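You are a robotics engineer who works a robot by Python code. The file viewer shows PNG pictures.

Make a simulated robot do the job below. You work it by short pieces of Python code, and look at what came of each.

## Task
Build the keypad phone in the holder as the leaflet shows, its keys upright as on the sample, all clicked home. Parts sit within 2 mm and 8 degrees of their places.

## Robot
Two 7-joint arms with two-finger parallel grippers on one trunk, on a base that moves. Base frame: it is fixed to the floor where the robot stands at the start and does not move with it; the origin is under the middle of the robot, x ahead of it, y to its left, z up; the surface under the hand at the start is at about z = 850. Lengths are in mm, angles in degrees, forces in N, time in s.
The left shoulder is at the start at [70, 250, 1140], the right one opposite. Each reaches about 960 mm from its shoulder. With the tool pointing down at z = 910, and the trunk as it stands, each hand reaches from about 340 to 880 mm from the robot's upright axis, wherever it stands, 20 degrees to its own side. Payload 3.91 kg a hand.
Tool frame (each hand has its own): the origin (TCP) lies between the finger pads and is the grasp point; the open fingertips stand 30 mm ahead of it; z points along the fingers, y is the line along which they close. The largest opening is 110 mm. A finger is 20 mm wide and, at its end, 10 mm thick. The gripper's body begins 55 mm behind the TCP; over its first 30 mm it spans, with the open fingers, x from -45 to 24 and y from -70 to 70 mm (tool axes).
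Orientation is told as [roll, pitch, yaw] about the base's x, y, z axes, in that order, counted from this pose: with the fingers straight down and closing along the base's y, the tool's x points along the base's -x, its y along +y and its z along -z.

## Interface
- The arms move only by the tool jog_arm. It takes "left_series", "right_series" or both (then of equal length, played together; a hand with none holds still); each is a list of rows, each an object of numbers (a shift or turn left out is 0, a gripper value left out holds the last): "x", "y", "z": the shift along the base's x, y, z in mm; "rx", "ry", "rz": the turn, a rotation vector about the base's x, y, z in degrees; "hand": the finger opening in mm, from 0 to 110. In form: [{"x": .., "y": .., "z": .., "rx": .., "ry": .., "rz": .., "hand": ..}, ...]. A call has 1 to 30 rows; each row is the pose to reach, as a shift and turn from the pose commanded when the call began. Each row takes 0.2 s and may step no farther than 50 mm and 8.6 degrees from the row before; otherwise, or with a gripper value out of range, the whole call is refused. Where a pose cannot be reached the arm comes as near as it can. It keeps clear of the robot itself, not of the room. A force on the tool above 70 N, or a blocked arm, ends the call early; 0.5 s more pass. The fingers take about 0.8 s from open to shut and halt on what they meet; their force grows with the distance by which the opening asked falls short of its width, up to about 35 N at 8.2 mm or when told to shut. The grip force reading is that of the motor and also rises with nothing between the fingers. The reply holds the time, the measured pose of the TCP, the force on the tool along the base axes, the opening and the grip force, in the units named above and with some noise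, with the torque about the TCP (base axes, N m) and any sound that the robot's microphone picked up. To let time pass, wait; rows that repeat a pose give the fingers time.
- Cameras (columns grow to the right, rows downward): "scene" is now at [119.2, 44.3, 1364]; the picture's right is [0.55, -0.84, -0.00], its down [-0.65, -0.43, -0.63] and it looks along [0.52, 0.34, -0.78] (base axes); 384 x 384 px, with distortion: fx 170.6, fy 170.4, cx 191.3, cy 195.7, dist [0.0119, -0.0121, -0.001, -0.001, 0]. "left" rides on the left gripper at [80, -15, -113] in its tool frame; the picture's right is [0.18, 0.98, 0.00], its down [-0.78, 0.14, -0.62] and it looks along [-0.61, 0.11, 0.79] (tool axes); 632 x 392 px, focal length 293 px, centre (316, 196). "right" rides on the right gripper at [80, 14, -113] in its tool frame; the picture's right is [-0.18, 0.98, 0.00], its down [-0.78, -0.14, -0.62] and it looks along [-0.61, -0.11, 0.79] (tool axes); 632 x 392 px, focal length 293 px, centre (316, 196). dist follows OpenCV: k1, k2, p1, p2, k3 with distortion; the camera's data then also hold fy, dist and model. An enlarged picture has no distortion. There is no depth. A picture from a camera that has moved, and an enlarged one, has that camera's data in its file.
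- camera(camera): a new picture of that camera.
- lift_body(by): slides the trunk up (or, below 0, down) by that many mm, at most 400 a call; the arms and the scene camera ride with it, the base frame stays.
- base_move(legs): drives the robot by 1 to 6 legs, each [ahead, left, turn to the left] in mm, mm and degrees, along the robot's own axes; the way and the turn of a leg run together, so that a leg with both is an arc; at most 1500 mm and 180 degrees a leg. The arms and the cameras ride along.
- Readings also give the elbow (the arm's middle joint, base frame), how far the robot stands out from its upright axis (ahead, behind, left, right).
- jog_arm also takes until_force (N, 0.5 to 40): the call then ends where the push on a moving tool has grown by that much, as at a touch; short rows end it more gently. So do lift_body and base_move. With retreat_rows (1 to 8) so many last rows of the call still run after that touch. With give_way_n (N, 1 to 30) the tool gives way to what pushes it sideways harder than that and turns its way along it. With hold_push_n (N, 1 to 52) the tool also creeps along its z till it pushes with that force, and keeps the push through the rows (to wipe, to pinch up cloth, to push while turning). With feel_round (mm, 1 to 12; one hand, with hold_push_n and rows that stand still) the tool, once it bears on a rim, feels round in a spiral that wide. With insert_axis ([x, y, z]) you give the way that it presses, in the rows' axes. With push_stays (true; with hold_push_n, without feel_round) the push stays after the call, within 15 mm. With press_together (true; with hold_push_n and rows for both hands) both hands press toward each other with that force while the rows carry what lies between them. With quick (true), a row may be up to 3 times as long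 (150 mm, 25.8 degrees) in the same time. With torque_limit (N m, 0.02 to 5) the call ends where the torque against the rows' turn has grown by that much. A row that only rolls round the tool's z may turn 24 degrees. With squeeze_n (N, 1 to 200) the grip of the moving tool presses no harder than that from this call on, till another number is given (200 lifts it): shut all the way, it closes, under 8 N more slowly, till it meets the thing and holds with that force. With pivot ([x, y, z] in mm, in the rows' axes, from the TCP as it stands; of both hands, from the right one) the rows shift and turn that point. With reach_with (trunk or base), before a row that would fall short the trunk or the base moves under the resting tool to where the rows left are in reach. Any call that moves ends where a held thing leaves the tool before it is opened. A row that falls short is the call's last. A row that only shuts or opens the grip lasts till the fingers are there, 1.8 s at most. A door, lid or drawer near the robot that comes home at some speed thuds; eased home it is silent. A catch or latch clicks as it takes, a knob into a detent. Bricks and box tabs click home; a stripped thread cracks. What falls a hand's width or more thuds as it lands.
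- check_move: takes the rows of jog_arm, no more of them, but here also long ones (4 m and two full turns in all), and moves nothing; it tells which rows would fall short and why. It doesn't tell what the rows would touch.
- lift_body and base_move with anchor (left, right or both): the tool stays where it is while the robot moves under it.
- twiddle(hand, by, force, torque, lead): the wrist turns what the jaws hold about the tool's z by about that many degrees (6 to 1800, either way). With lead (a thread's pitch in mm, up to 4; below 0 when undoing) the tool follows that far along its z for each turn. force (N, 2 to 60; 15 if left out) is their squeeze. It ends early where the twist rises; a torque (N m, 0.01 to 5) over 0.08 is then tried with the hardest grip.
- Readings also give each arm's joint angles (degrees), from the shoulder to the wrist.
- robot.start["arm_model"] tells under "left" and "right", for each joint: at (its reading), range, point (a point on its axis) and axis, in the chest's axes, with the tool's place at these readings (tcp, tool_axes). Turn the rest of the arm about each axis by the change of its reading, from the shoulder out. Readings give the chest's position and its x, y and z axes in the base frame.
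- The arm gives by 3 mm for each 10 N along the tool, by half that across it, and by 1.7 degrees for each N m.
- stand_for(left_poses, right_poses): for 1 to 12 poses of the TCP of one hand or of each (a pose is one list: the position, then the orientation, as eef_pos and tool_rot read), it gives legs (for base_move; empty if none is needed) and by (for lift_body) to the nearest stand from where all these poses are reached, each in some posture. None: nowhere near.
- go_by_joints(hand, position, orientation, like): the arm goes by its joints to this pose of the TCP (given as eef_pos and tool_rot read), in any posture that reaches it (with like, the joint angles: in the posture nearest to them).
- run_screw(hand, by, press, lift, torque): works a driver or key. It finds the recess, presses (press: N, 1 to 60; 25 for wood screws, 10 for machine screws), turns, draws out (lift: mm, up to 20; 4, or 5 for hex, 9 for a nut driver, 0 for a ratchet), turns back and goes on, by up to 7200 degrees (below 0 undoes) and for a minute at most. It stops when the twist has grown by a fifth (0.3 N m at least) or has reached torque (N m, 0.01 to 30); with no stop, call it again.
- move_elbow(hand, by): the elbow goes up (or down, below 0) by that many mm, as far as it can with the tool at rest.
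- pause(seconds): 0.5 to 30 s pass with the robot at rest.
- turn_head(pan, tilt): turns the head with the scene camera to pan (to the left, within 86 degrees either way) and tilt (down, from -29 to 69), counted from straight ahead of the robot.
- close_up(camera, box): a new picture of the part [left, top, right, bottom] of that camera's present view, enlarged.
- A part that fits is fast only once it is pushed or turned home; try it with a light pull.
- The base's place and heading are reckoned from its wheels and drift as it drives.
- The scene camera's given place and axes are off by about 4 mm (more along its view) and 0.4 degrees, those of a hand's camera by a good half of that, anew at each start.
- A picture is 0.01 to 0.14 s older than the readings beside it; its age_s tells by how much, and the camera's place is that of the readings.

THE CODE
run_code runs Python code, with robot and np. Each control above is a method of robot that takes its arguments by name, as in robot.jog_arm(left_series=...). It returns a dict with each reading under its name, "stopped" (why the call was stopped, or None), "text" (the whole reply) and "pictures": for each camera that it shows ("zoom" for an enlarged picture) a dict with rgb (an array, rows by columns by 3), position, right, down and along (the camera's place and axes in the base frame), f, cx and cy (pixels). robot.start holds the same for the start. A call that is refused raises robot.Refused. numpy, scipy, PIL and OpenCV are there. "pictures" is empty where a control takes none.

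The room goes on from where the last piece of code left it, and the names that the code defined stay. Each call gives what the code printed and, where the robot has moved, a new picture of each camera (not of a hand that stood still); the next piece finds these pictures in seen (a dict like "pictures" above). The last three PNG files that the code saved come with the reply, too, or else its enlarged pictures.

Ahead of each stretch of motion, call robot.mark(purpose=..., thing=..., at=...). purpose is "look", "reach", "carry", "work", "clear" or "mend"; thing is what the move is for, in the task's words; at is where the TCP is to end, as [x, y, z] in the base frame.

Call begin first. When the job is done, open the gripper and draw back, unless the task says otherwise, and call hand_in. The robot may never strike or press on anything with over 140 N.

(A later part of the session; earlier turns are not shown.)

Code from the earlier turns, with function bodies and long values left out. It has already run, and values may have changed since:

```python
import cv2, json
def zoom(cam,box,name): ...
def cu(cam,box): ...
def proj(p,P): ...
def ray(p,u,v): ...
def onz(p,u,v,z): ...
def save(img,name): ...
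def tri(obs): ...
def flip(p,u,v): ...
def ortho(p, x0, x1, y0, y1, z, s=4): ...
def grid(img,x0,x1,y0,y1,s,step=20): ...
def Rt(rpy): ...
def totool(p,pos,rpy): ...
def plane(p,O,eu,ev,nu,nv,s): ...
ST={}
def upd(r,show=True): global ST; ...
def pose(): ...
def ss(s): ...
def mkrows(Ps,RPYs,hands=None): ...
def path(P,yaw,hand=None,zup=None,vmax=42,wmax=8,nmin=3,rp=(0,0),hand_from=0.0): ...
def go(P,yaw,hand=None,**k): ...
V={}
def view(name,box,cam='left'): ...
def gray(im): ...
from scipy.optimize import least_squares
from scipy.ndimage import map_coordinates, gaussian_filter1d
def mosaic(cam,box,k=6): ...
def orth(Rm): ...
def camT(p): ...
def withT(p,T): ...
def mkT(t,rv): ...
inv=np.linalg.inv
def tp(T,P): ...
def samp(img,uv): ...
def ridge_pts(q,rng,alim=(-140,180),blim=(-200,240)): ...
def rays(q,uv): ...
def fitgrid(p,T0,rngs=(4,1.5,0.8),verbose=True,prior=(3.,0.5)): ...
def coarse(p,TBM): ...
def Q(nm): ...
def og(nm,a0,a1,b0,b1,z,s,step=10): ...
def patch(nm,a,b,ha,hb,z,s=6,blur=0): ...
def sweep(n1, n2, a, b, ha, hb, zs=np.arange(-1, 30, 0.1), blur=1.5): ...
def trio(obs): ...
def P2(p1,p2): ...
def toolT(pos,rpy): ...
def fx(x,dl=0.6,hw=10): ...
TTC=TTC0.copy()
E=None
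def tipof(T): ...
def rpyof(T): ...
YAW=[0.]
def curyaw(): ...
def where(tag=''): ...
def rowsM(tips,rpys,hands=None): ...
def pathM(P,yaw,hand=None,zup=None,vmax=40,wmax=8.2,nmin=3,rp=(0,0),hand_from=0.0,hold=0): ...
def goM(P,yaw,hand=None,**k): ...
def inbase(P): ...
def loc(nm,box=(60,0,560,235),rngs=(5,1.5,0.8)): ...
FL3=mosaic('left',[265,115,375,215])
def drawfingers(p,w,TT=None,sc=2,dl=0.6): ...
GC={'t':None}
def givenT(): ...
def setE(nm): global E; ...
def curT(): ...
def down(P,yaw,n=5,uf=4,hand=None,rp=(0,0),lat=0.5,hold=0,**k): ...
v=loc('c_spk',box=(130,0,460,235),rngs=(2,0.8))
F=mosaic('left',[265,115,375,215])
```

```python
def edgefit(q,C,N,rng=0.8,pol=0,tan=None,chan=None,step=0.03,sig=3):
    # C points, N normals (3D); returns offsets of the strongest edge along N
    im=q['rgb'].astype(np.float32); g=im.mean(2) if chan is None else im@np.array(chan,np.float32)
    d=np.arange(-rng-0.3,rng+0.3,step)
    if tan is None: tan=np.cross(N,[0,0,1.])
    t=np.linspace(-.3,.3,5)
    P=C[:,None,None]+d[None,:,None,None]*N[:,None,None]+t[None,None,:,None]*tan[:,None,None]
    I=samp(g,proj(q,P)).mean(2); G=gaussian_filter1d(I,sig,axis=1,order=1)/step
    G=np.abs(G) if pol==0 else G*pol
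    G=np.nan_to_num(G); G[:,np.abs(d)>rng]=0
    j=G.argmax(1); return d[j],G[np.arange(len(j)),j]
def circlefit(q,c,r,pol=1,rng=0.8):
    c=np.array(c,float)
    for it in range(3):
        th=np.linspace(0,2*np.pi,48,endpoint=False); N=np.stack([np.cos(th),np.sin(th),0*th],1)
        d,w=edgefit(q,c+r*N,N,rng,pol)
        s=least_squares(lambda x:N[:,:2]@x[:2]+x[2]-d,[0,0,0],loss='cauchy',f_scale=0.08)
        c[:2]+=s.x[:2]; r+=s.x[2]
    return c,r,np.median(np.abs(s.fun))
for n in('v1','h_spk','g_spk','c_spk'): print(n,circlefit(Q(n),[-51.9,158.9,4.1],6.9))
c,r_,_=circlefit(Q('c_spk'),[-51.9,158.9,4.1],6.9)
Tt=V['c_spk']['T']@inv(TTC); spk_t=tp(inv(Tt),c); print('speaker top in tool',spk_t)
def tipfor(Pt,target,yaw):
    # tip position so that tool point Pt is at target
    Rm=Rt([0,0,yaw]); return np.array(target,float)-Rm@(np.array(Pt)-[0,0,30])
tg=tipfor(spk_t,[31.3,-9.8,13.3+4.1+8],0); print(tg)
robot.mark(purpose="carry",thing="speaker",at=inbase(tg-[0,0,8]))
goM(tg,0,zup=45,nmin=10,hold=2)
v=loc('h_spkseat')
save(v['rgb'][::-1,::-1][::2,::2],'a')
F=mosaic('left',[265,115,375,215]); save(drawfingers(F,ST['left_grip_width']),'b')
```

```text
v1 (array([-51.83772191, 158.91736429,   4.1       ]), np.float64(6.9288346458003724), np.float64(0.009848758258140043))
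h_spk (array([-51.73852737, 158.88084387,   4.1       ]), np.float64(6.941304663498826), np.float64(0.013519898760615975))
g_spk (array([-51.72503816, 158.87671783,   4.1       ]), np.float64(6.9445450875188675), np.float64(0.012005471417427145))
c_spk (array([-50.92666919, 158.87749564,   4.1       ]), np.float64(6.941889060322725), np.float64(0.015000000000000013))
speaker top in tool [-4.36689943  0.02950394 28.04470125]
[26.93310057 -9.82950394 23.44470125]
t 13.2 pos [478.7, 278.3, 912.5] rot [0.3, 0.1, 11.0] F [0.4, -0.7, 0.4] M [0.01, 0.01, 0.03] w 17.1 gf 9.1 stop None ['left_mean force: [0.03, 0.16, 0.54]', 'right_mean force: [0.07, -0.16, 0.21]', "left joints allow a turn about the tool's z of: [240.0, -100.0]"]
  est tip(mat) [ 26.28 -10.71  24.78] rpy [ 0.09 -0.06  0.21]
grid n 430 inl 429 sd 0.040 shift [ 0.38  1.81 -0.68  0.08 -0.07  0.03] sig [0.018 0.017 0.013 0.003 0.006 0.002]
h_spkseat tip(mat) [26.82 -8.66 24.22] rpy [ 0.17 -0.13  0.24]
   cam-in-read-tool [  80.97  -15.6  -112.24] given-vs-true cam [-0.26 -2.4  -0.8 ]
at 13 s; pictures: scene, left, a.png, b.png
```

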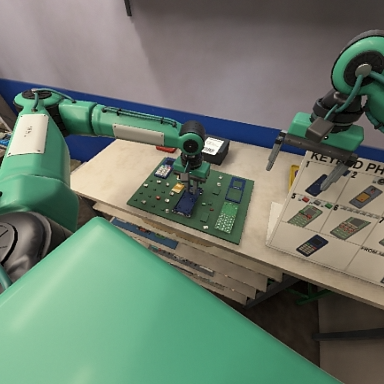

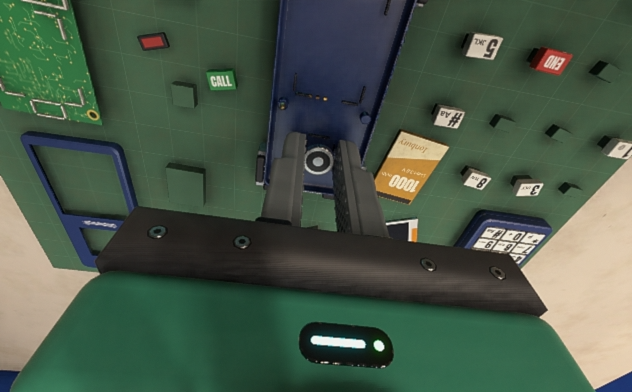

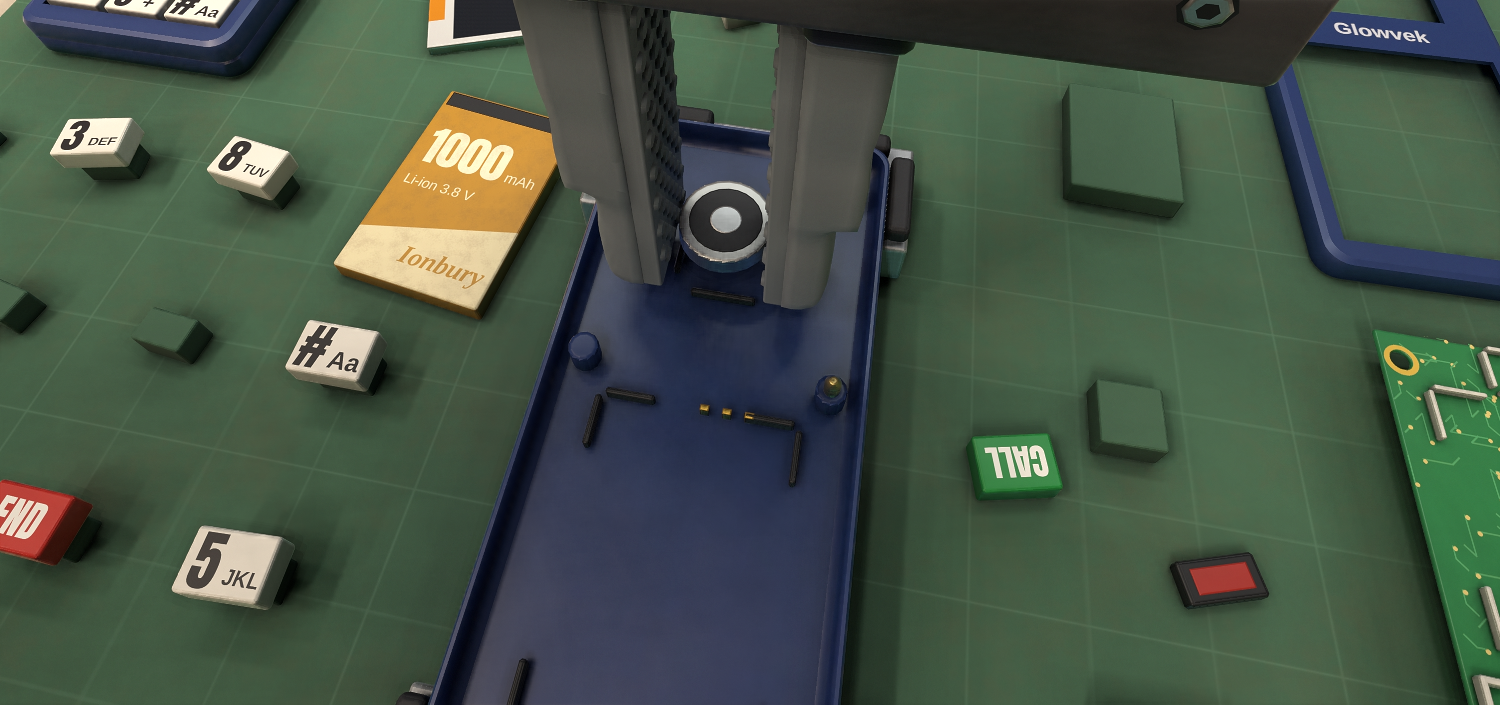

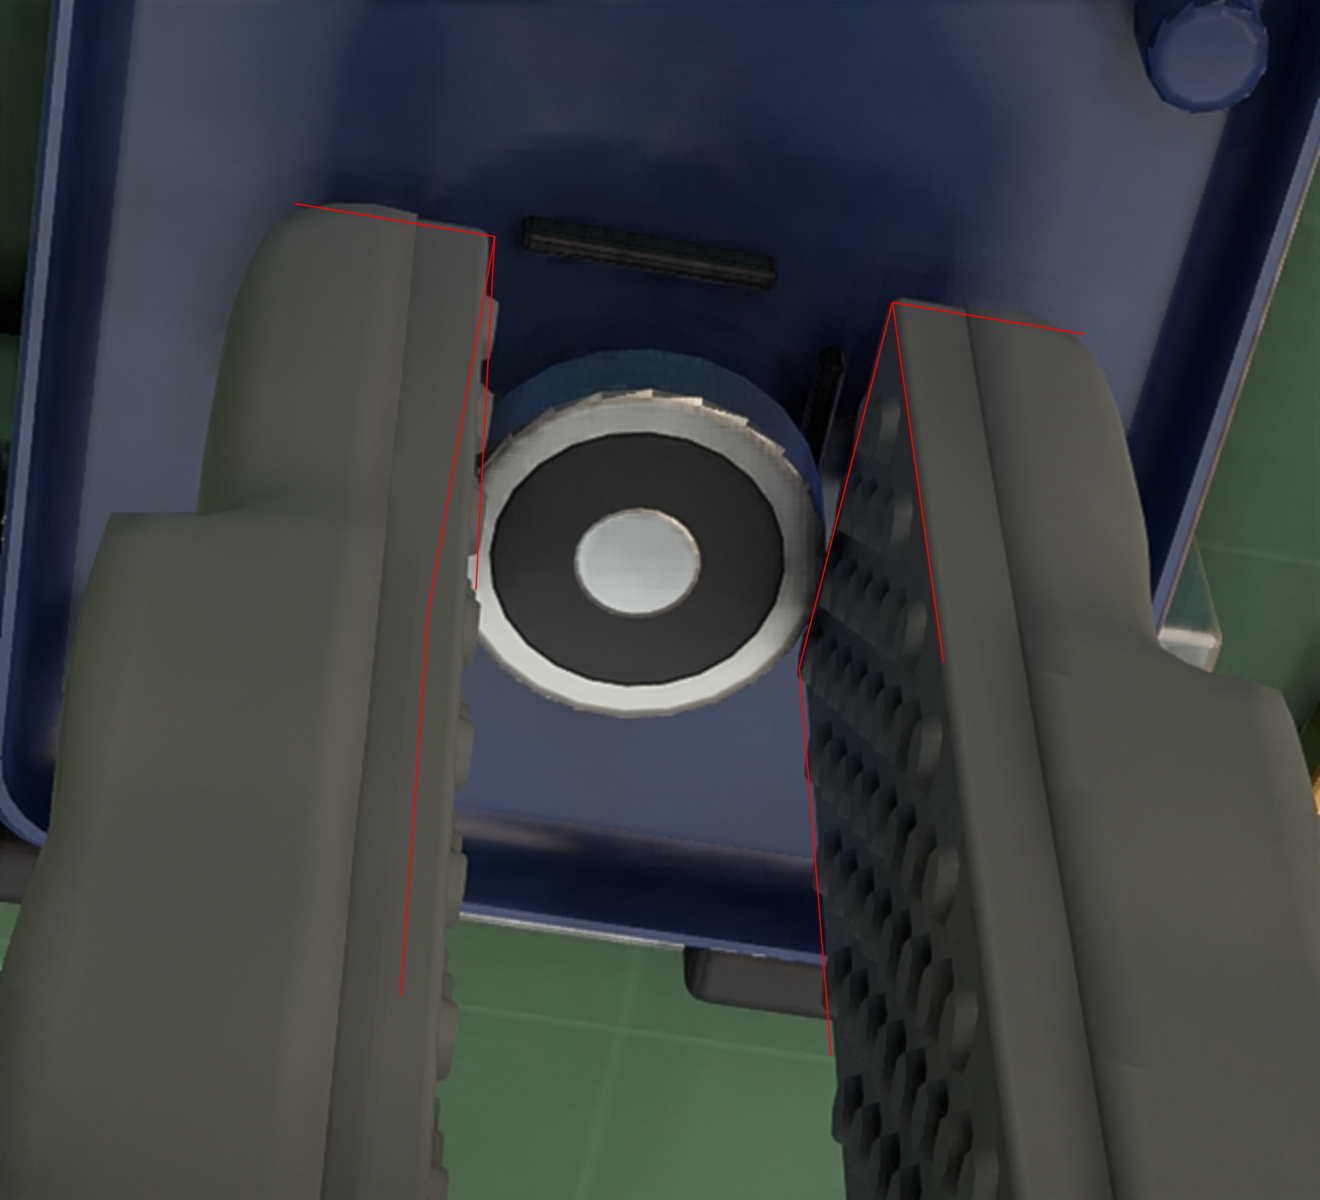

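```python
def gam(im,g=0.55): return (255*(im/255.)**g).astype(np.uint8)
def og(nm,a0,a1,b0,b1,z,s,step=10,g=1): return grid(gam(ortho(Q(nm),a0,a1,b0,b1,z,s),g),a0,a1,b0,b1,s,step)
save(np.hstack([og(n,-14,46,-38,18,15,16,5,0.55) for n in('v1','h_spkseat')]),'a')
```

```text
at 13 s; pictures: a.png
```

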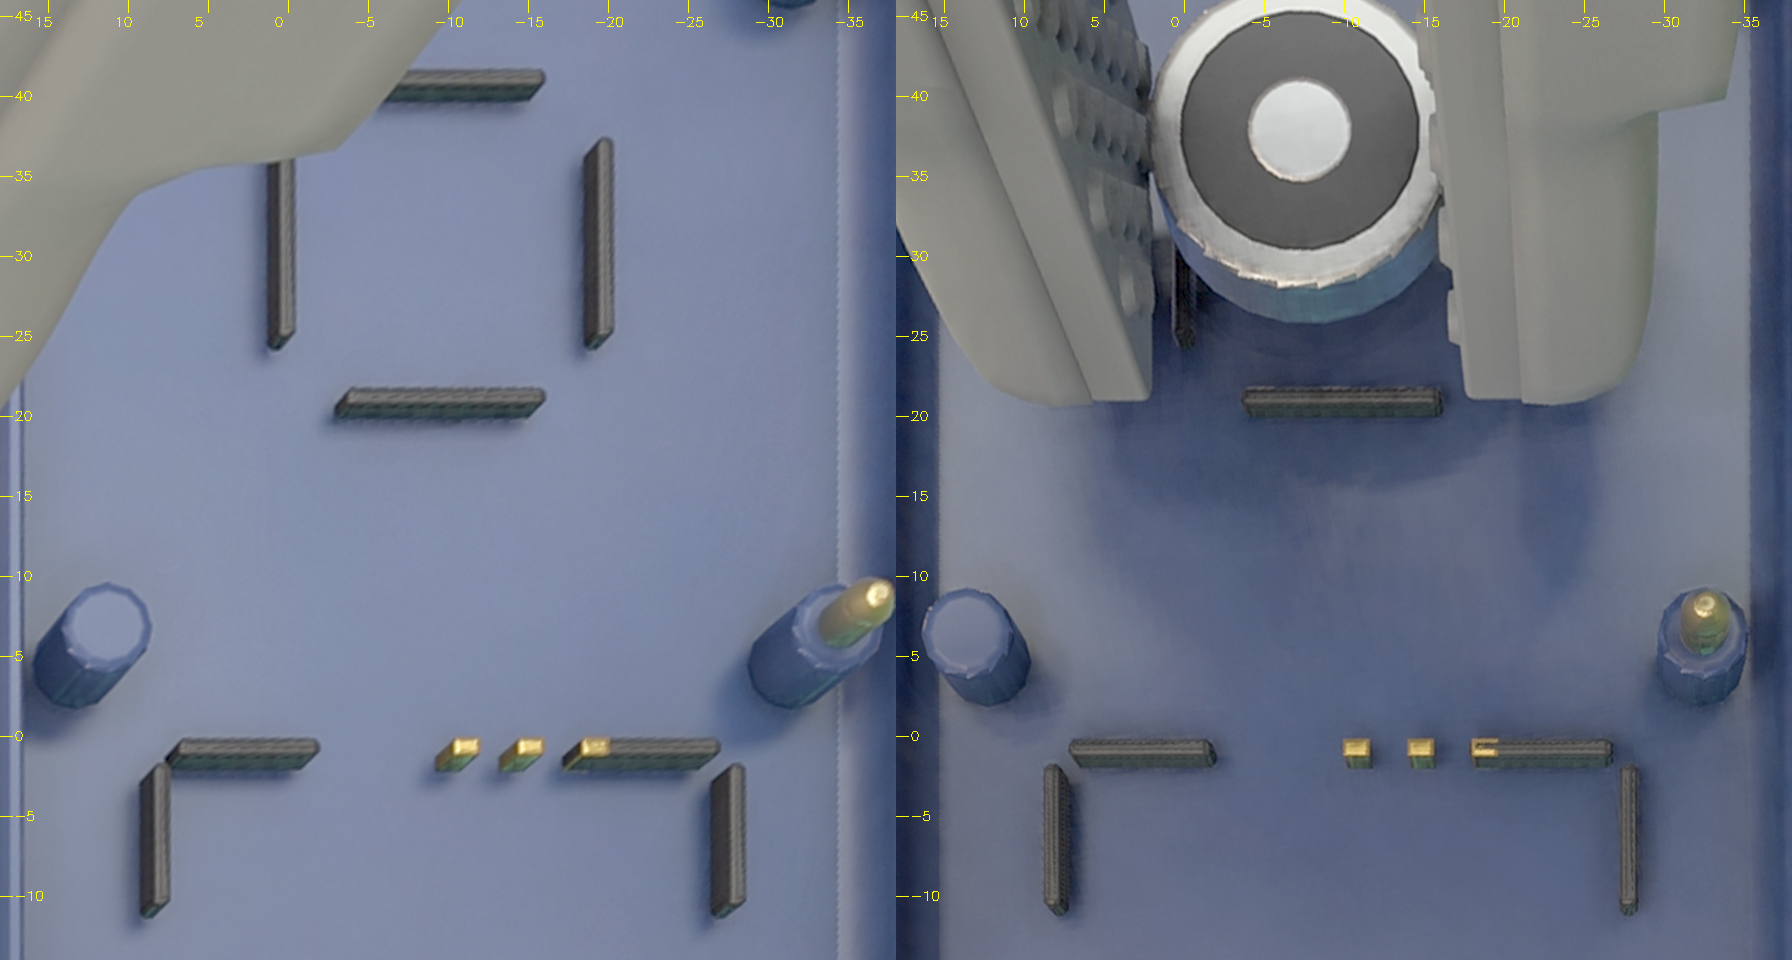

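```python
tg=tipfor(spk_t,[31.2,-9.9,15.0+4.1+1.0],0); print(tg)
goM(tg,0,nmin=3,hold=1)
v=loc('p_spk',box=(100,0,530,200),rngs=(2.5,0.8))
print('speaker top',tp(curT(),spk_t))
save(og('p_spk',10,52,-35,15,15,16,5,0.55),'a')
```

```text
[26.83310057 -9.92950394 18.14470125]
t 14.2 pos [479.1, 277.4, 907.3] rot [0.3, 0.1, 10.6] F [-1.0, -0.4, -0.5] M [-0.02, 0.01, -0.01] w 17.1 gf 8.9 stop None ["left joints allow a turn about the tool's z of: [240.0, -100.0]"]
  est tip(mat) [27.2  -7.76 18.91] rpy [ 0.12 -0.13 -0.23]
grid n 264 inl 264 sd 0.041 shift [ 0.3  -1.54 -0.23 -0.03  0.04 -0.02] sig [0.032 0.029 0.02  0.007 0.011 0.004]
p_spk tip(mat) [27.39 -9.41 18.61] rpy [ 0.09 -0.08 -0.26]
   cam-in-read-tool [  80.87  -13.51 -112.13] given-vs-true cam [-0.56 -0.86 -0.57]
speaker top [31.7558004  -9.4014525  20.57211939]
at 14 s; pictures: scene, left, a.png
```

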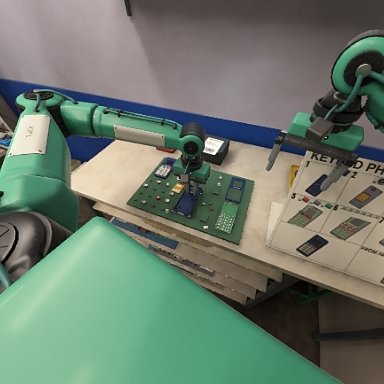

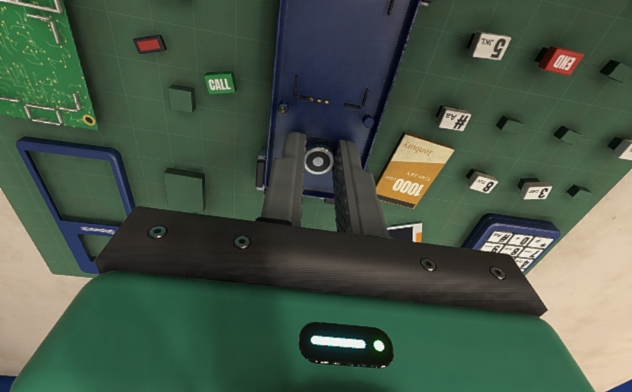

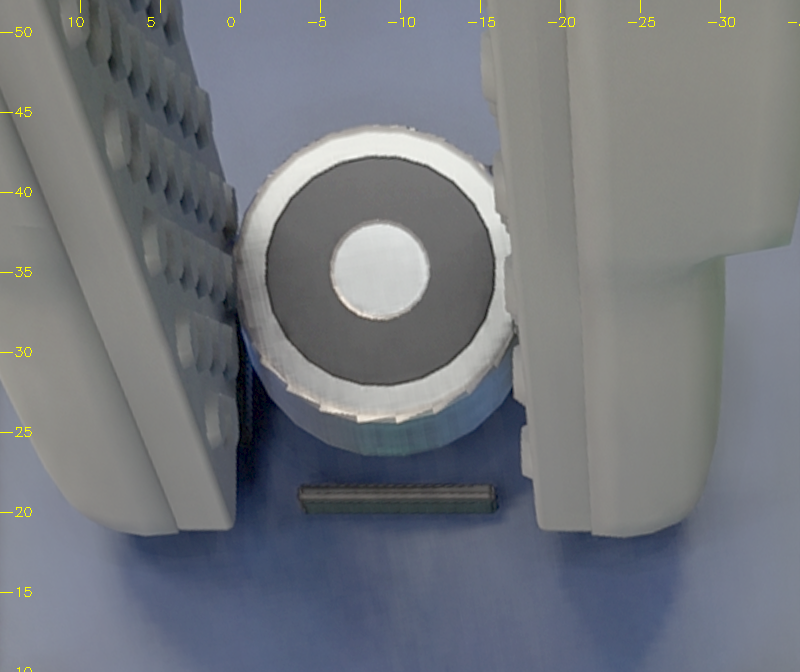

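```python
def setE(nm):
    global E
    v=V[nm]; E=v['T']@inv(TTC)@inv(toolT(*v['tcp']))
def curT(): return E@toolT(*pose())
setE('p_spk'); where()
tg=tipfor(spk_t,[31.2,-9.9,13.0+4.1-1.5],0); print(tg)
down(tg,0,n=6,uf=6,lat=0.2)
v=loc('i_spk',box=(100,0,530,200),rngs=(2.5,0.8))
print('speaker top',tp(curT(),spk_t))
print(circlefit(Q('i_spk'),[31.2,-9.9,17.1],6.9))
save(og('i_spk',10,52,-35,15,17.1,16,5,0.55),'a')
```

```text
tip(mat) [27.39 -9.41 18.61] rpy [ 0.09 -0.08 -0.26]
[26.83310057 -9.92950394 13.64470125]
t 15.7 pos [478.0, 276.3, 905.4] rot [0.1, 0.3, 10.9] F [-0.3, 1.1, 0.5] M [0.0, -0.01, -0.02] w 17.1 gf 8.6 stop stopped in row 5 (left hand): the force on the tool changed by as much as was asked; the commanded pose now lies on the row's line, as far along as the tool got ["left joints allow a turn about the tool's z of: [240.0, -100.0]", "stopped in row 5 (left hand): the force on the tool changed by as much as was asked; the commanded pose now lies on the row's line, as far along as the tool got"]
  est tip(mat) [ 26.   -10.39  16.71] rpy [-0.11  0.12  0.04]
grid n 261 inl 261 sd 0.042 shift [ 0.66 -0.23  0.21  0.13 -0.17  0.19] sig [0.033 0.03  0.021 0.007 0.012 0.004]
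i_spk tip(mat) [ 27.05 -10.04  17.2 ] rpy [ 0.02 -0.06  0.23]
   cam-in-read-tool [  80.42  -13.45 -113.3 ] given-vs-true cam [-0.79 -0.58  0.38]
speaker top [31.41356715 -9.98970279 19.16374379]
(array([31.82093479, -9.95324321, 17.1       ]), np.float64(7.442738270909831), np.float64(0.4015392890807034))
at 16 s; pictures: scene, a.png
```

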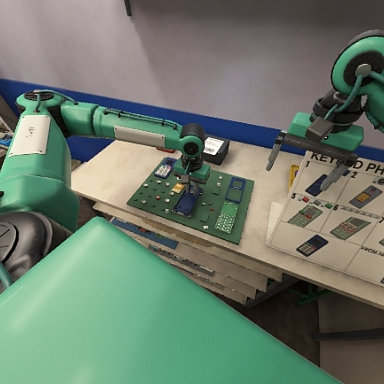

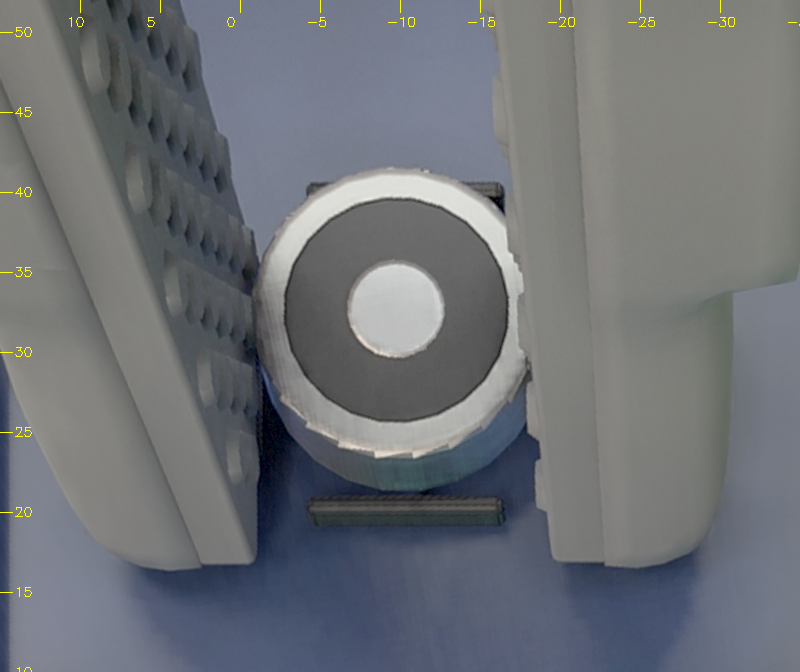

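```python
print(circlefit(Q('i_spk'),[31.4,-9.99,19.16],6.9))
robot.mark(purpose="work",thing="speaker",at=inbase([26.9,-9.9,15]))
r=upd(robot.jog_arm(left_series=[{}]*5,hold_push_n=10)); where()
v=loc('i_spk2',box=(100,0,530,200),rngs=(2.5,0.8))
st=tp(curT(),spk_t); print('speaker top',st)
print(circlefit(Q('i_spk2'),st,6.9))
save(og('i_spk2',10,52,-35,15,17.1,16,5,0.55),'a')
```

```text
(array([31.43399771, -9.99378556, 19.16      ]), np.float64(6.948503165381285), np.float64(0.011663889011603461))
t 16.8 pos [477.7, 276.1, 905.2] rot [0.0, -0.1, 11.0] F [0.1, 2.1, 9.6] M [0.03, -0.07, -0.04] w 17.1 gf 9.2 stop None ['left_mean force: [0.74, 1.67, 9.11]', 'right_mean force: [-0.26, 0.14, 0.0]', "left joints allow a turn about the tool's z of: [240.0, -100.0]"]
 tip(mat) [ 26.93 -10.23  17.  ] rpy [-0.08 -0.46  0.33]
grid n 259 inl 259 sd 0.041 shift [ 0.23 -0.09  0.1   0.13  0.13 -0.09] sig [0.032 0.029 0.02  0.007 0.011 0.004]
i_spk2 tip(mat) [ 26.85 -10.13  16.96] rpy [ 0.05 -0.33  0.24]
   cam-in-read-tool [  80.51  -13.75 -113.34] given-vs-true cam [-1.12 -0.79  0.31]
speaker top [ 31.20897715 -10.08813675  18.93642447]
(array([ 31.22995169, -10.09077448,  18.93642447]), np.float64(6.959432371171339), np.float64(0.014608769109964649))
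at 17 s; pictures: scene, a.png
```

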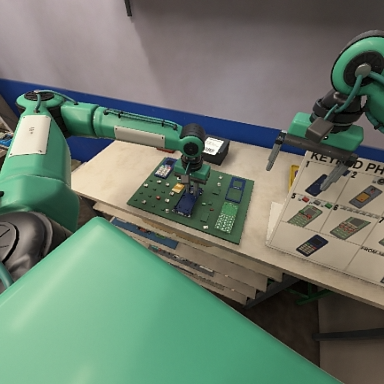

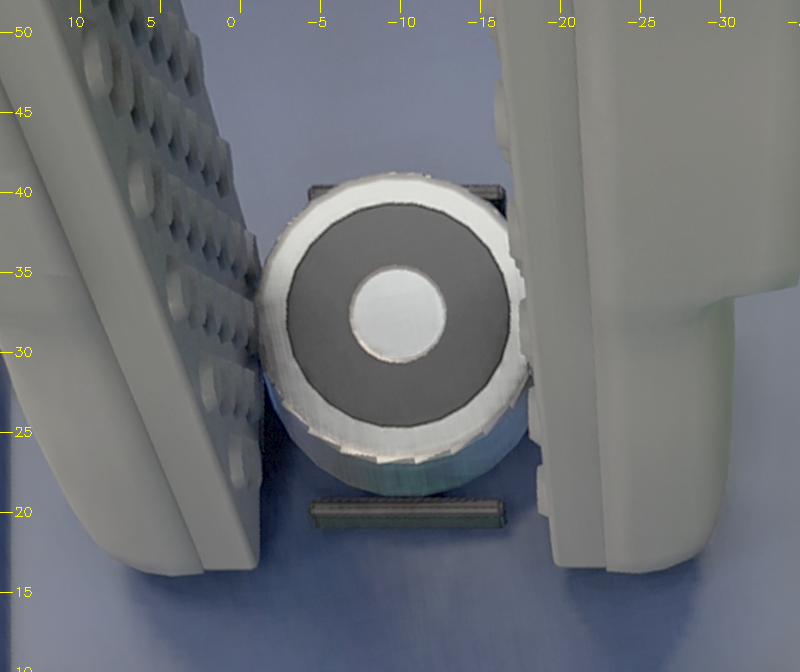

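```python
r=upd(robot.jog_arm(left_series=[{'hand':0}]*5,hold_push_n=18,squeeze_n=13)); where()
v=loc('i_spk3',box=(100,0,530,200),rngs=(2.5,0.8))
st=tp(curT(),spk_t); print('speaker top',st)
print(circlefit(Q('i_spk3'),st,6.9))
save(og('i_spk3',10,52,-35,15,17.1,16,5,0.55),'a')
```

```text
t 18.4 pos [477.7, 276.0, 905.1] rot [0.1, -0.1, 11.0] F [-0.3, 2.2, 16.4] M [0.01, -0.09, 0.04] w 17.0 gf 10.7 stop None ['left_mean force: [-0.04, 2.65, 16.53]', 'right_mean force: [0.04, 0.0, -0.08]', "left joints allow a turn about the tool's z of: [240.0, -100.0]"]
 tip(mat) [ 26.83 -10.18  16.86] rpy [ 0.15 -0.33  0.24]
grid n 255 inl 255 sd 0.042 shift [ 0.3   0.57  0.23 -0.23  0.11 -0.01] sig [0.033 0.03  0.021 0.007 0.012 0.004]
i_spk3 tip(mat) [ 26.85 -10.19  16.86] rpy [-0.08 -0.21  0.23]
   cam-in-read-tool [  80.43  -13.67 -113.36] given-vs-true cam [-1.34 -1.27  0.11]
speaker top [ 31.21142253 -10.13812552  18.82672739]
(array([ 31.2332039 , -10.13248687,  18.82672739]), np.float64(6.95344849253804), np.float64(0.015206079305152134))
at 18 s; pictures: scene, a.png
```

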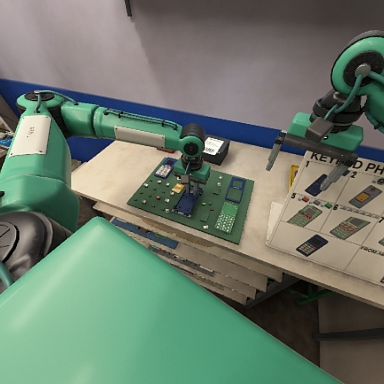

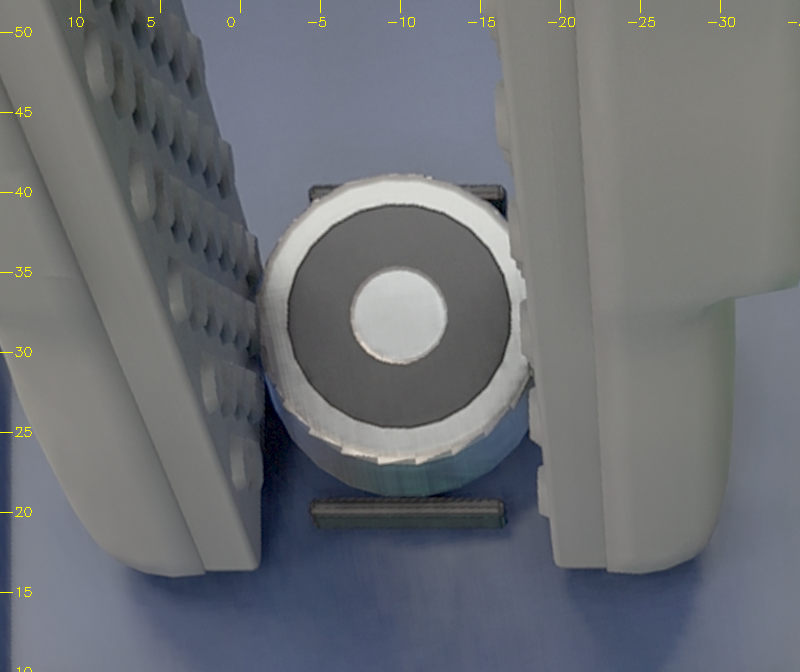

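```python
def shift(n1,n2,a0,a1,b0,b1,z,s=16):
    p1=gray(ortho(Q(n1),a0,a1,b0,b1,z,s));p2=gray(ortho(Q(n2),a0-2,a1+2,b0-2,b1+2,z,s))
    p1=p1-cv2.GaussianBlur(p1,(0,0),12);p2=p2-cv2.GaussianBlur(p2,(0,0),12)
    r=cv2.matchTemplate(p2,p1,cv2.TM_CCOEFF_NORMED); j,i=np.unravel_index(r.argmax(),r.shape)
    def sub(m,c,p): return 0.5*(m-p)/(m-2*c+p)
    dj=sub(*r[j-1:j+2,i]) if 0<j<r.shape[0]-1 else 0; di=sub(*r[j,i-1:i+2]) if 0<i<r.shape[1]-1 else 0
    return np.round([2-(j+dj)/s,2-(i+di)/s,r.max()],3)
for n in('v1','p_spk','i_spk','i_spk2','i_spk3'):
    print(n,shift('h_spkseat',n,-12,2,-30,10,14.6),shift('h_spkseat',n,-10,10,-75,-60,6), shift('h_spkseat',n,-5,6,50,66,13))
F=mosaic('left',[265,115,375,215]); save(gam(cv2.resize(F['rgb'],None,fx=2,fy=2,interpolation=cv2.INTER_CUBIC)),'a')
Sx=mosaic('scene',[160,170,224,234]); save(cv2.resize(Sx['rgb'],None,fx=3,fy=3,interpolation=cv2.INTER_CUBIC),'b')
Rx=mosaic('right',[520,0,632,70]); save(cv2.resize(Rx['rgb'][::-1,::-1],None,fx=2,fy=2,interpolation=cv2.INTER_CUBIC),'c')
```

```text
v1 [ 0.181 -0.519  0.494] [-0.    -0.002  0.964] [0.002 0.021 0.957]
p_spk [-0.006  0.026  0.96 ] [-0.01   0.007  0.99 ] [-0.006  0.016  0.98 ]
i_spk [ 0.311 -0.243  0.92 ] [-0.011  0.     0.99 ] [-0.005  0.018  0.98 ]
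i_spk2 [ 0.173 -0.337  0.951] [-0.014  0.002  0.99 ] [-0.014  0.016  0.979]
i_spk3 [ 0.172 -0.364  0.953] [-0.006  0.001  0.991] [-0.005  0.02   0.978]
at 18 s; pictures: a.png, b.png, c.png
```

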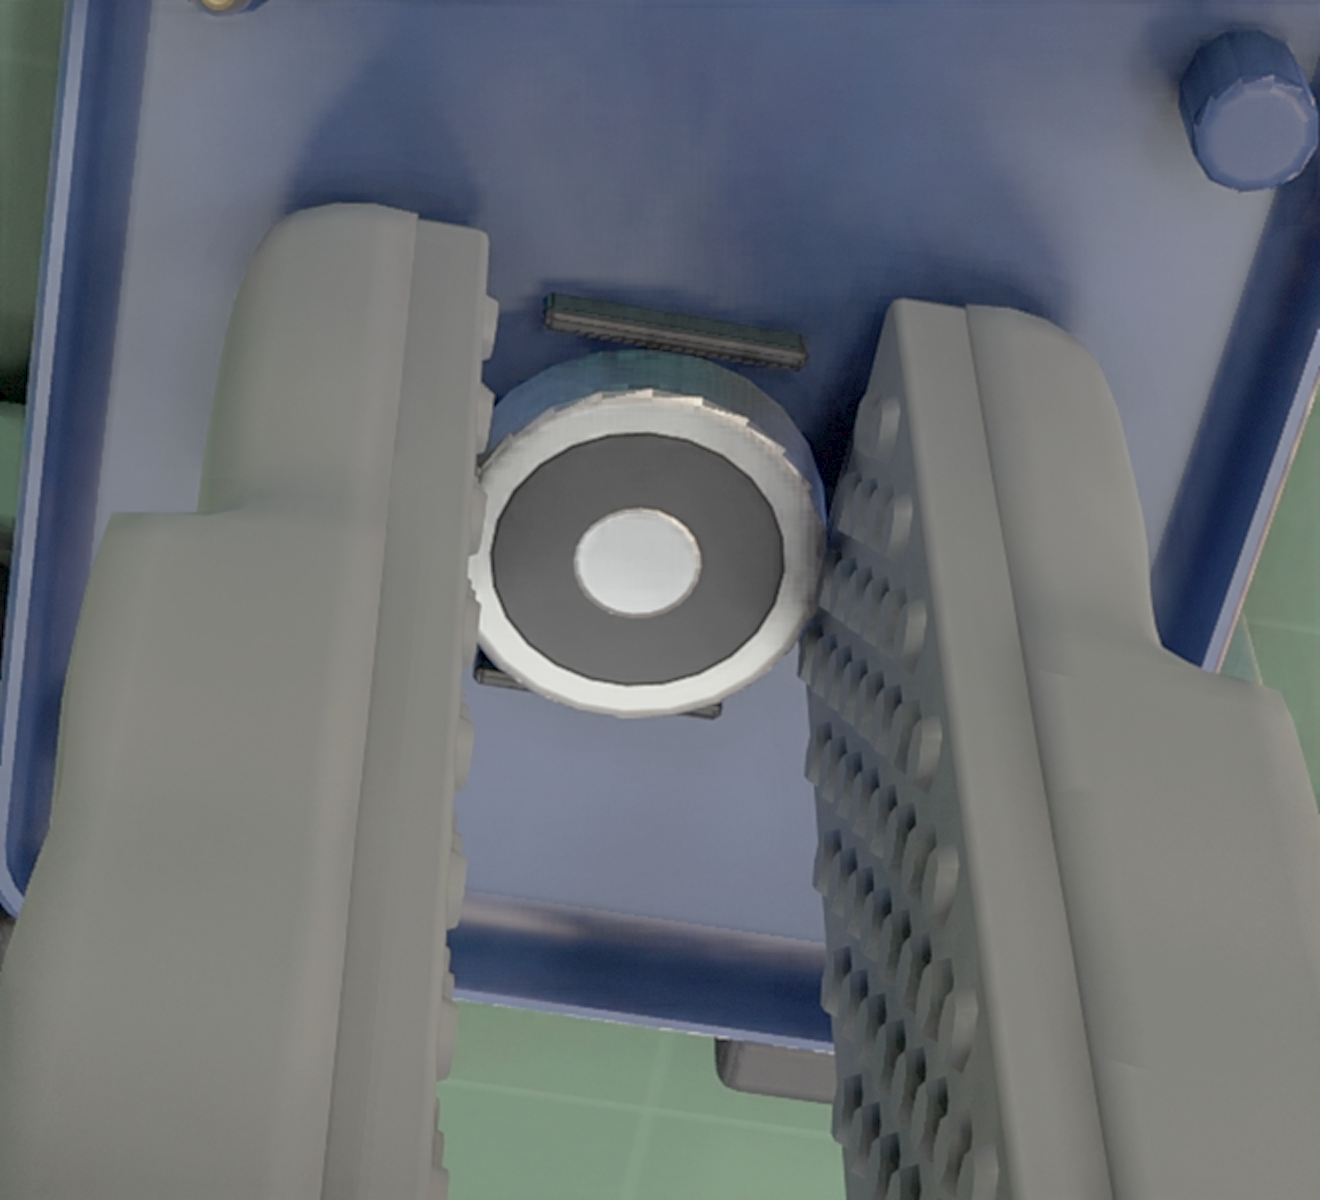

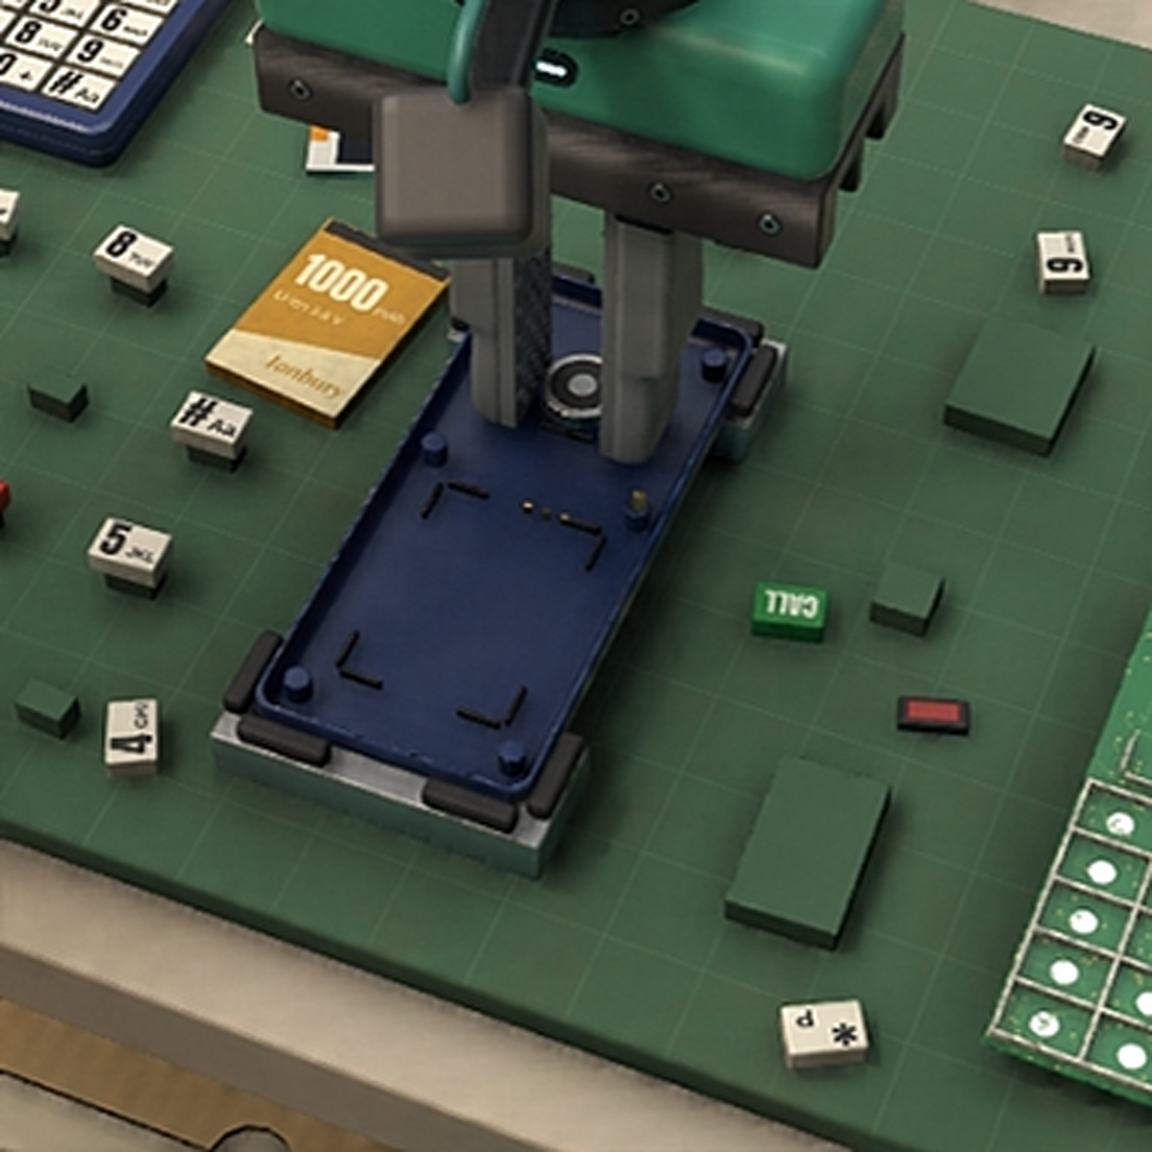

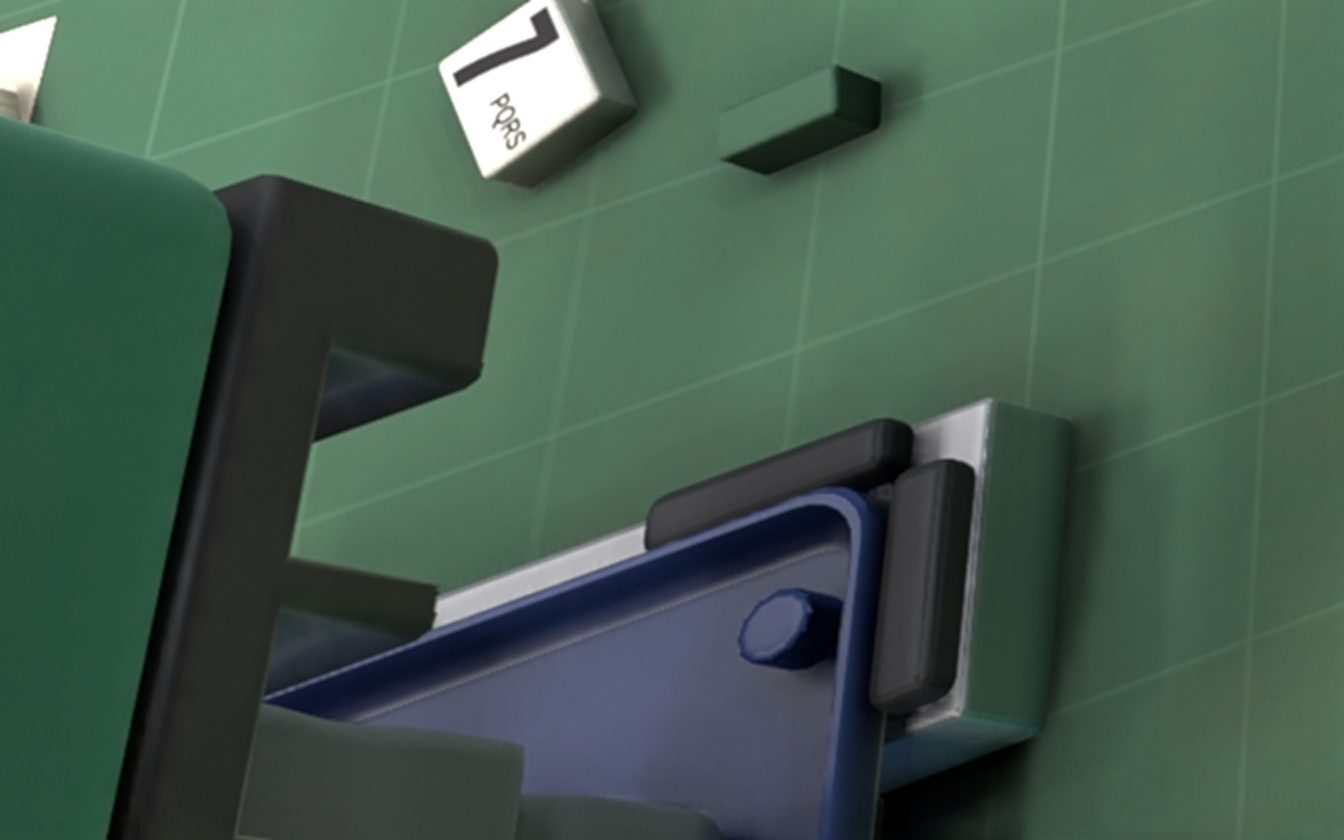

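```python
T0=curT(); p0=tipof(T0)
rows=rowsM([p0+[0,0,0.3],p0+[0,0,0.5],p0+[1,0,3],p0+[3.5,0,7],p0+[4.4,0,8]],[[0,0,0]]*5,[23,23,23,23,23])
robot.mark(purpose="work",thing="speaker",at=inbase([31.3,-10.1,17.5]))
r=upd(robot.jog_arm(left_series=rows)); where()
v=loc('r_spk',box=(100,0,530,200),rngs=(2.5,0.8))
for z in(17.5,18.8): print(circlefit(Q('r_spk'),[31.3,-10.1,z],6.9))
print(shift('h_spkseat','r_spk',-12,2,-30,10,14.6))
save(og('r_spk',10,52,-35,15,15,16,5,0.55),'a')
```

```text
t 20.7 pos [482.1, 276.4, 905.7] rot [-0.1, 0.7, 10.6] F [0.4, -0.5, 0.6] M [0.01, -0.01, -0.02] w 23.2 gf 0.1 stop None ["left joints allow a turn about the tool's z of: [240.0, -100.0]"]
 tip(mat) [ 30.83 -10.72  17.47] rpy [-0.28  0.59 -0.17]
grid n 257 inl 257 sd 0.040 shift [-0.41  0.62 -0.19  0.09 -0.18 -0.16] sig [0.032 0.029 0.02  0.007 0.011 0.004]
r_spk tip(mat) [ 30.92 -10.1   17.55] rpy [-0.19  0.41 -0.33]
   cam-in-read-tool [  79.72  -13.21 -113.21] given-vs-true cam [-0.21 -1.44  0.12]
(array([ 31.76178607, -10.03379966,  17.5       ]), np.float64(6.938519280359211), np.float64(0.017177539915546082))
(array([ 31.04951436, -10.18146883,  18.8       ]), np.float64(6.8731845640283575), np.float64(0.015204550611315457))
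[ 0.368 -0.376  0.956]
at 21 s; pictures: scene, left, a.png
```

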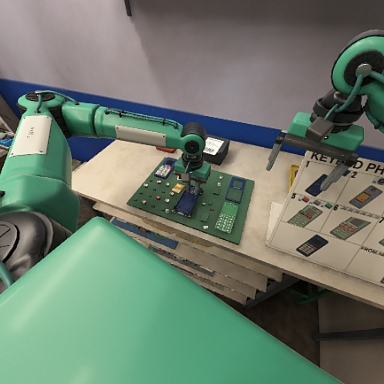

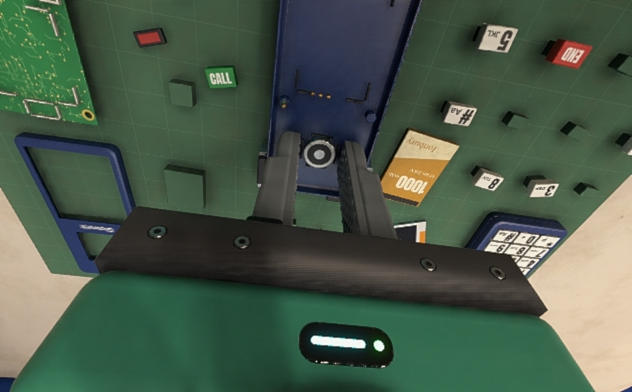

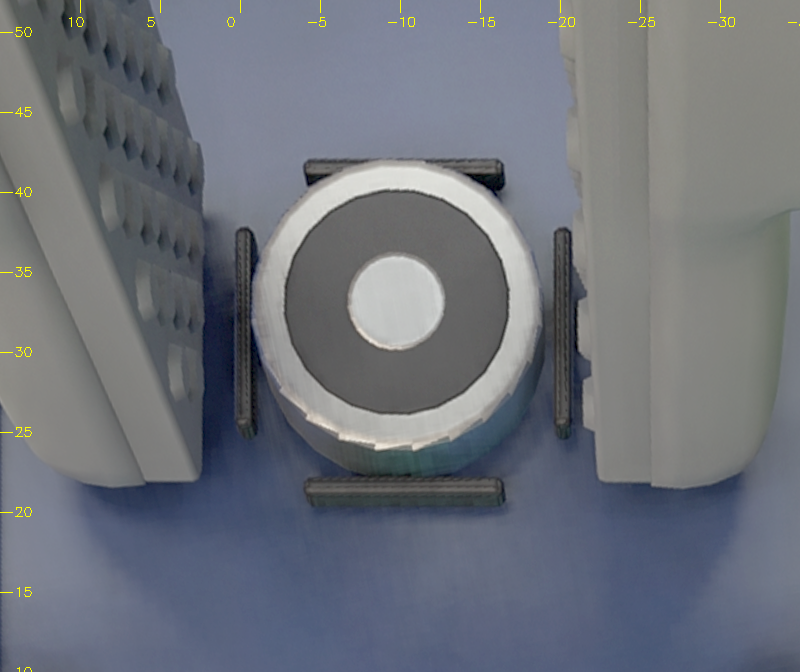

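```python
P=np.array([31.6,-10.2,0])
rows=rowsM([P+[0,0,22],P+[0,0,23.5],P+[0,0,23.5],P+[0,0,22.5]],[[0,0,0]]*4,[23,23,0,0])
r=upd(robot.jog_arm(left_series=rows,squeeze_n=8)); where()
r=upd(robot.jog_arm(left_series=[{}]*8,hold_push_n=12)); where()
v=loc('pr_spk',box=(100,0,530,200),rngs=(2.5,0.8))
save(og('pr_spk',10,52,-35,15,15,16,5,0.55),'a')
```

```text
t 23.1 pos [484.1, 278.8, 910.9] rot [0.5, 0.4, 11.0] F [0.0, -0.3, 0.2] M [-0.02, 0.01, 0.0] w 0.0 gf 5.4 stop None ["left joints allow a turn about the tool's z of: [240.0, -100.0]"]
 tip(mat) [33.47 -7.8  22.76] rpy [0.41 0.11 0.07]
t 24.9 pos [483.0, 277.8, 907.0] rot [0.3, 0.2, 11.0] F [-2.8, 1.6, 13.0] M [-0.03, 0.01, -0.03] w 0.0 gf 5.6 stop None ['left_mean force: [-1.25, 0.81, 10.21]', 'right_mean force: [0.14, -0.14, 0.14]', "left joints allow a turn about the tool's z of: [240.0, -100.0]"]
 tip(mat) [32.33 -8.68 18.86] rpy [ 0.21 -0.09  0.07]
grid n 268 inl 268 sd 0.042 shift [-0.8  -1.04  0.35  0.05  0.11  0.14] sig [0.031 0.03  0.02  0.007 0.011 0.004]
pr_spk tip(mat) [31.21 -9.38 19.08] rpy [0.26 0.01 0.22]
   cam-in-read-tool [  81.11  -14.28 -112.89] given-vs-true cam [-0.81 -1.46 -0.52]
at 25 s; pictures: scene, left, a.png
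```

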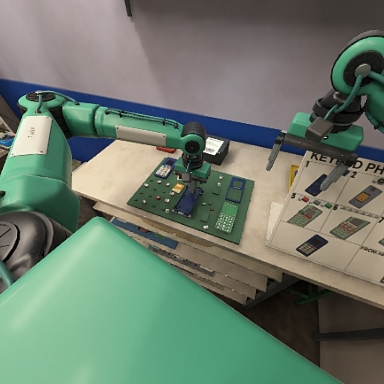

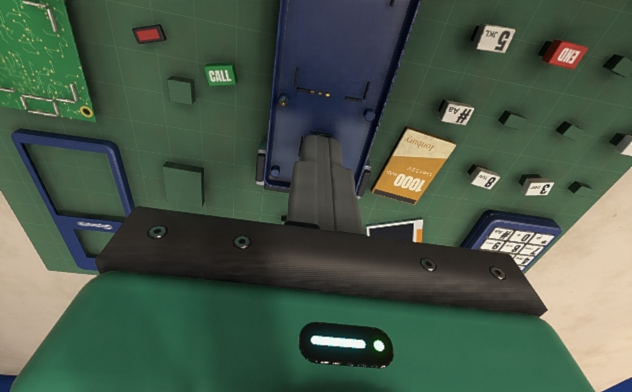

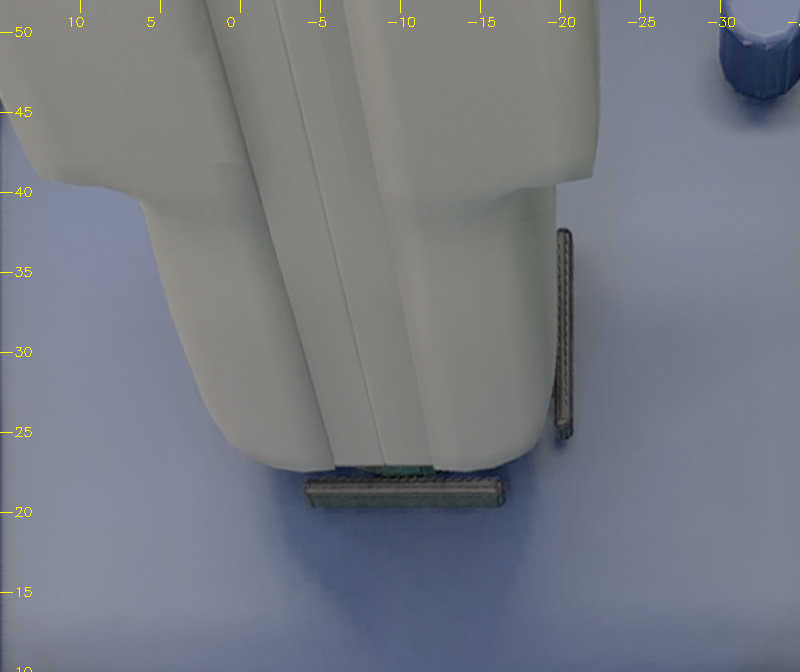

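```python
r=upd(robot.jog_arm(left_series=[{}]*5,hold_push_n=26)); where()
print(r['text']); print(r.keys())
v=loc('pr_spk2',box=(100,0,530,200),rngs=(2.5,0.8))
save(og('pr_spk2',10,52,-35,15,15,16,5,0.55),'a')
```

```text
t 26.1 pos [483.0, 277.8, 906.9] rot [0.4, 0.2, 11.0] F [-2.8, 2.9, 25.2] M [0.06, 0.1, 0.02] w 0.0 gf 5.6 stop None ['left_mean force: [-2.5, 2.57, 23.64]', 'right_mean force: [-0.17, -0.25, 0.01]', "left joints allow a turn about the tool's z of: [240.0, -100.0]"]
 tip(mat) [31.21 -9.33 18.98] rpy [0.36 0.01 0.22]
t: 26.1
left_eef_pos: [483.0, 277.8, 906.9]
left_tool_rot: [0.4, 0.2, 11.0]
left_ft_force: [-2.8, 2.9, 25.2]
left_mean force: [-2.5, 2.57, 23.64]
left_moment: [0.06, 0.1, 0.02]
left_grip_width: 0.0
left_finger_force: 5.6
left_joint angles: [95.2, 59.8, -103.0, 121.1, 87.7, -81.9, 72.2]
left_elbow: [285.2, 585.4, 1153.5]
right_eef_pos: [499.0, 2.6, 1106.6]
right_tool_rot: [-0.1, 0.1, 0.0]
right_ft_force: [-0.6, 0.2, 0.4]
right_mean force: [-0.17, -0.25, 0.01]
right_moment: [-0.01, -0.01, -0.02]
right_grip_width: 110.0
right_finger_force: 0.1
right_joint angles: [91.9, 15.4, -68.0, 100.9, -83.6, 111.8, -92.9]
right_elbow: [460.0, -337.5, 1160.5]
left joints allow a turn about the tool's z of: [240.0, -100.0]
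trunk travel left (down, up): [-574.0, 366.0]
robot x, y, heading: [2.9, -0.7, 0.0]
stands out: [545.0, 290.0, 662.0, 409.0]
chest position: [2.4, 1.1, 1138.5]
chest axes: [[1.0, 0.0001, -0.0016], [-0.0001, 1.0, -0.0004], [0.0016, 0.0004, 1.0]]
head pan, tilt: [32.9, 49.9]
dict_keys(['stopped', 'text', 't', 'left_eef_pos', 'left_tool_rot', 'left_ft_force', 'left_mean force', 'left_moment', 'left_grip_width', 'left_finger_force', 'left_joint angles', 'left_elbow', 'right_eef_pos', 'right_tool_rot', 'right_ft_force', 'right_mean force', 'right_moment', 'right_grip_width', 'right_finger_force', 'right_joint angles', 'right_elbow', "left joints allow a turn about the tool's z of", 'trunk travel left (down, up)', 'robot x, y, heading', 'stands out', 'chest position', 'chest axes', 'head pan, tilt', 'pictures'])
grid n 267 inl 267 sd 0.041 shift [-0.25  0.04 -0.12 -0.04 -0.1  -0.  ] sig [0.03  0.029 0.019 0.007 0.01  0.004]
pr_spk2 tip(mat) [31.22 -9.39 18.99] rpy [ 0.32 -0.09  0.21]
   cam-in-read-tool [  81.35  -14.24 -112.72] given-vs-true cam [-0.8  -1.47 -0.57]
at 26 s; pictures: scene, a.png
```

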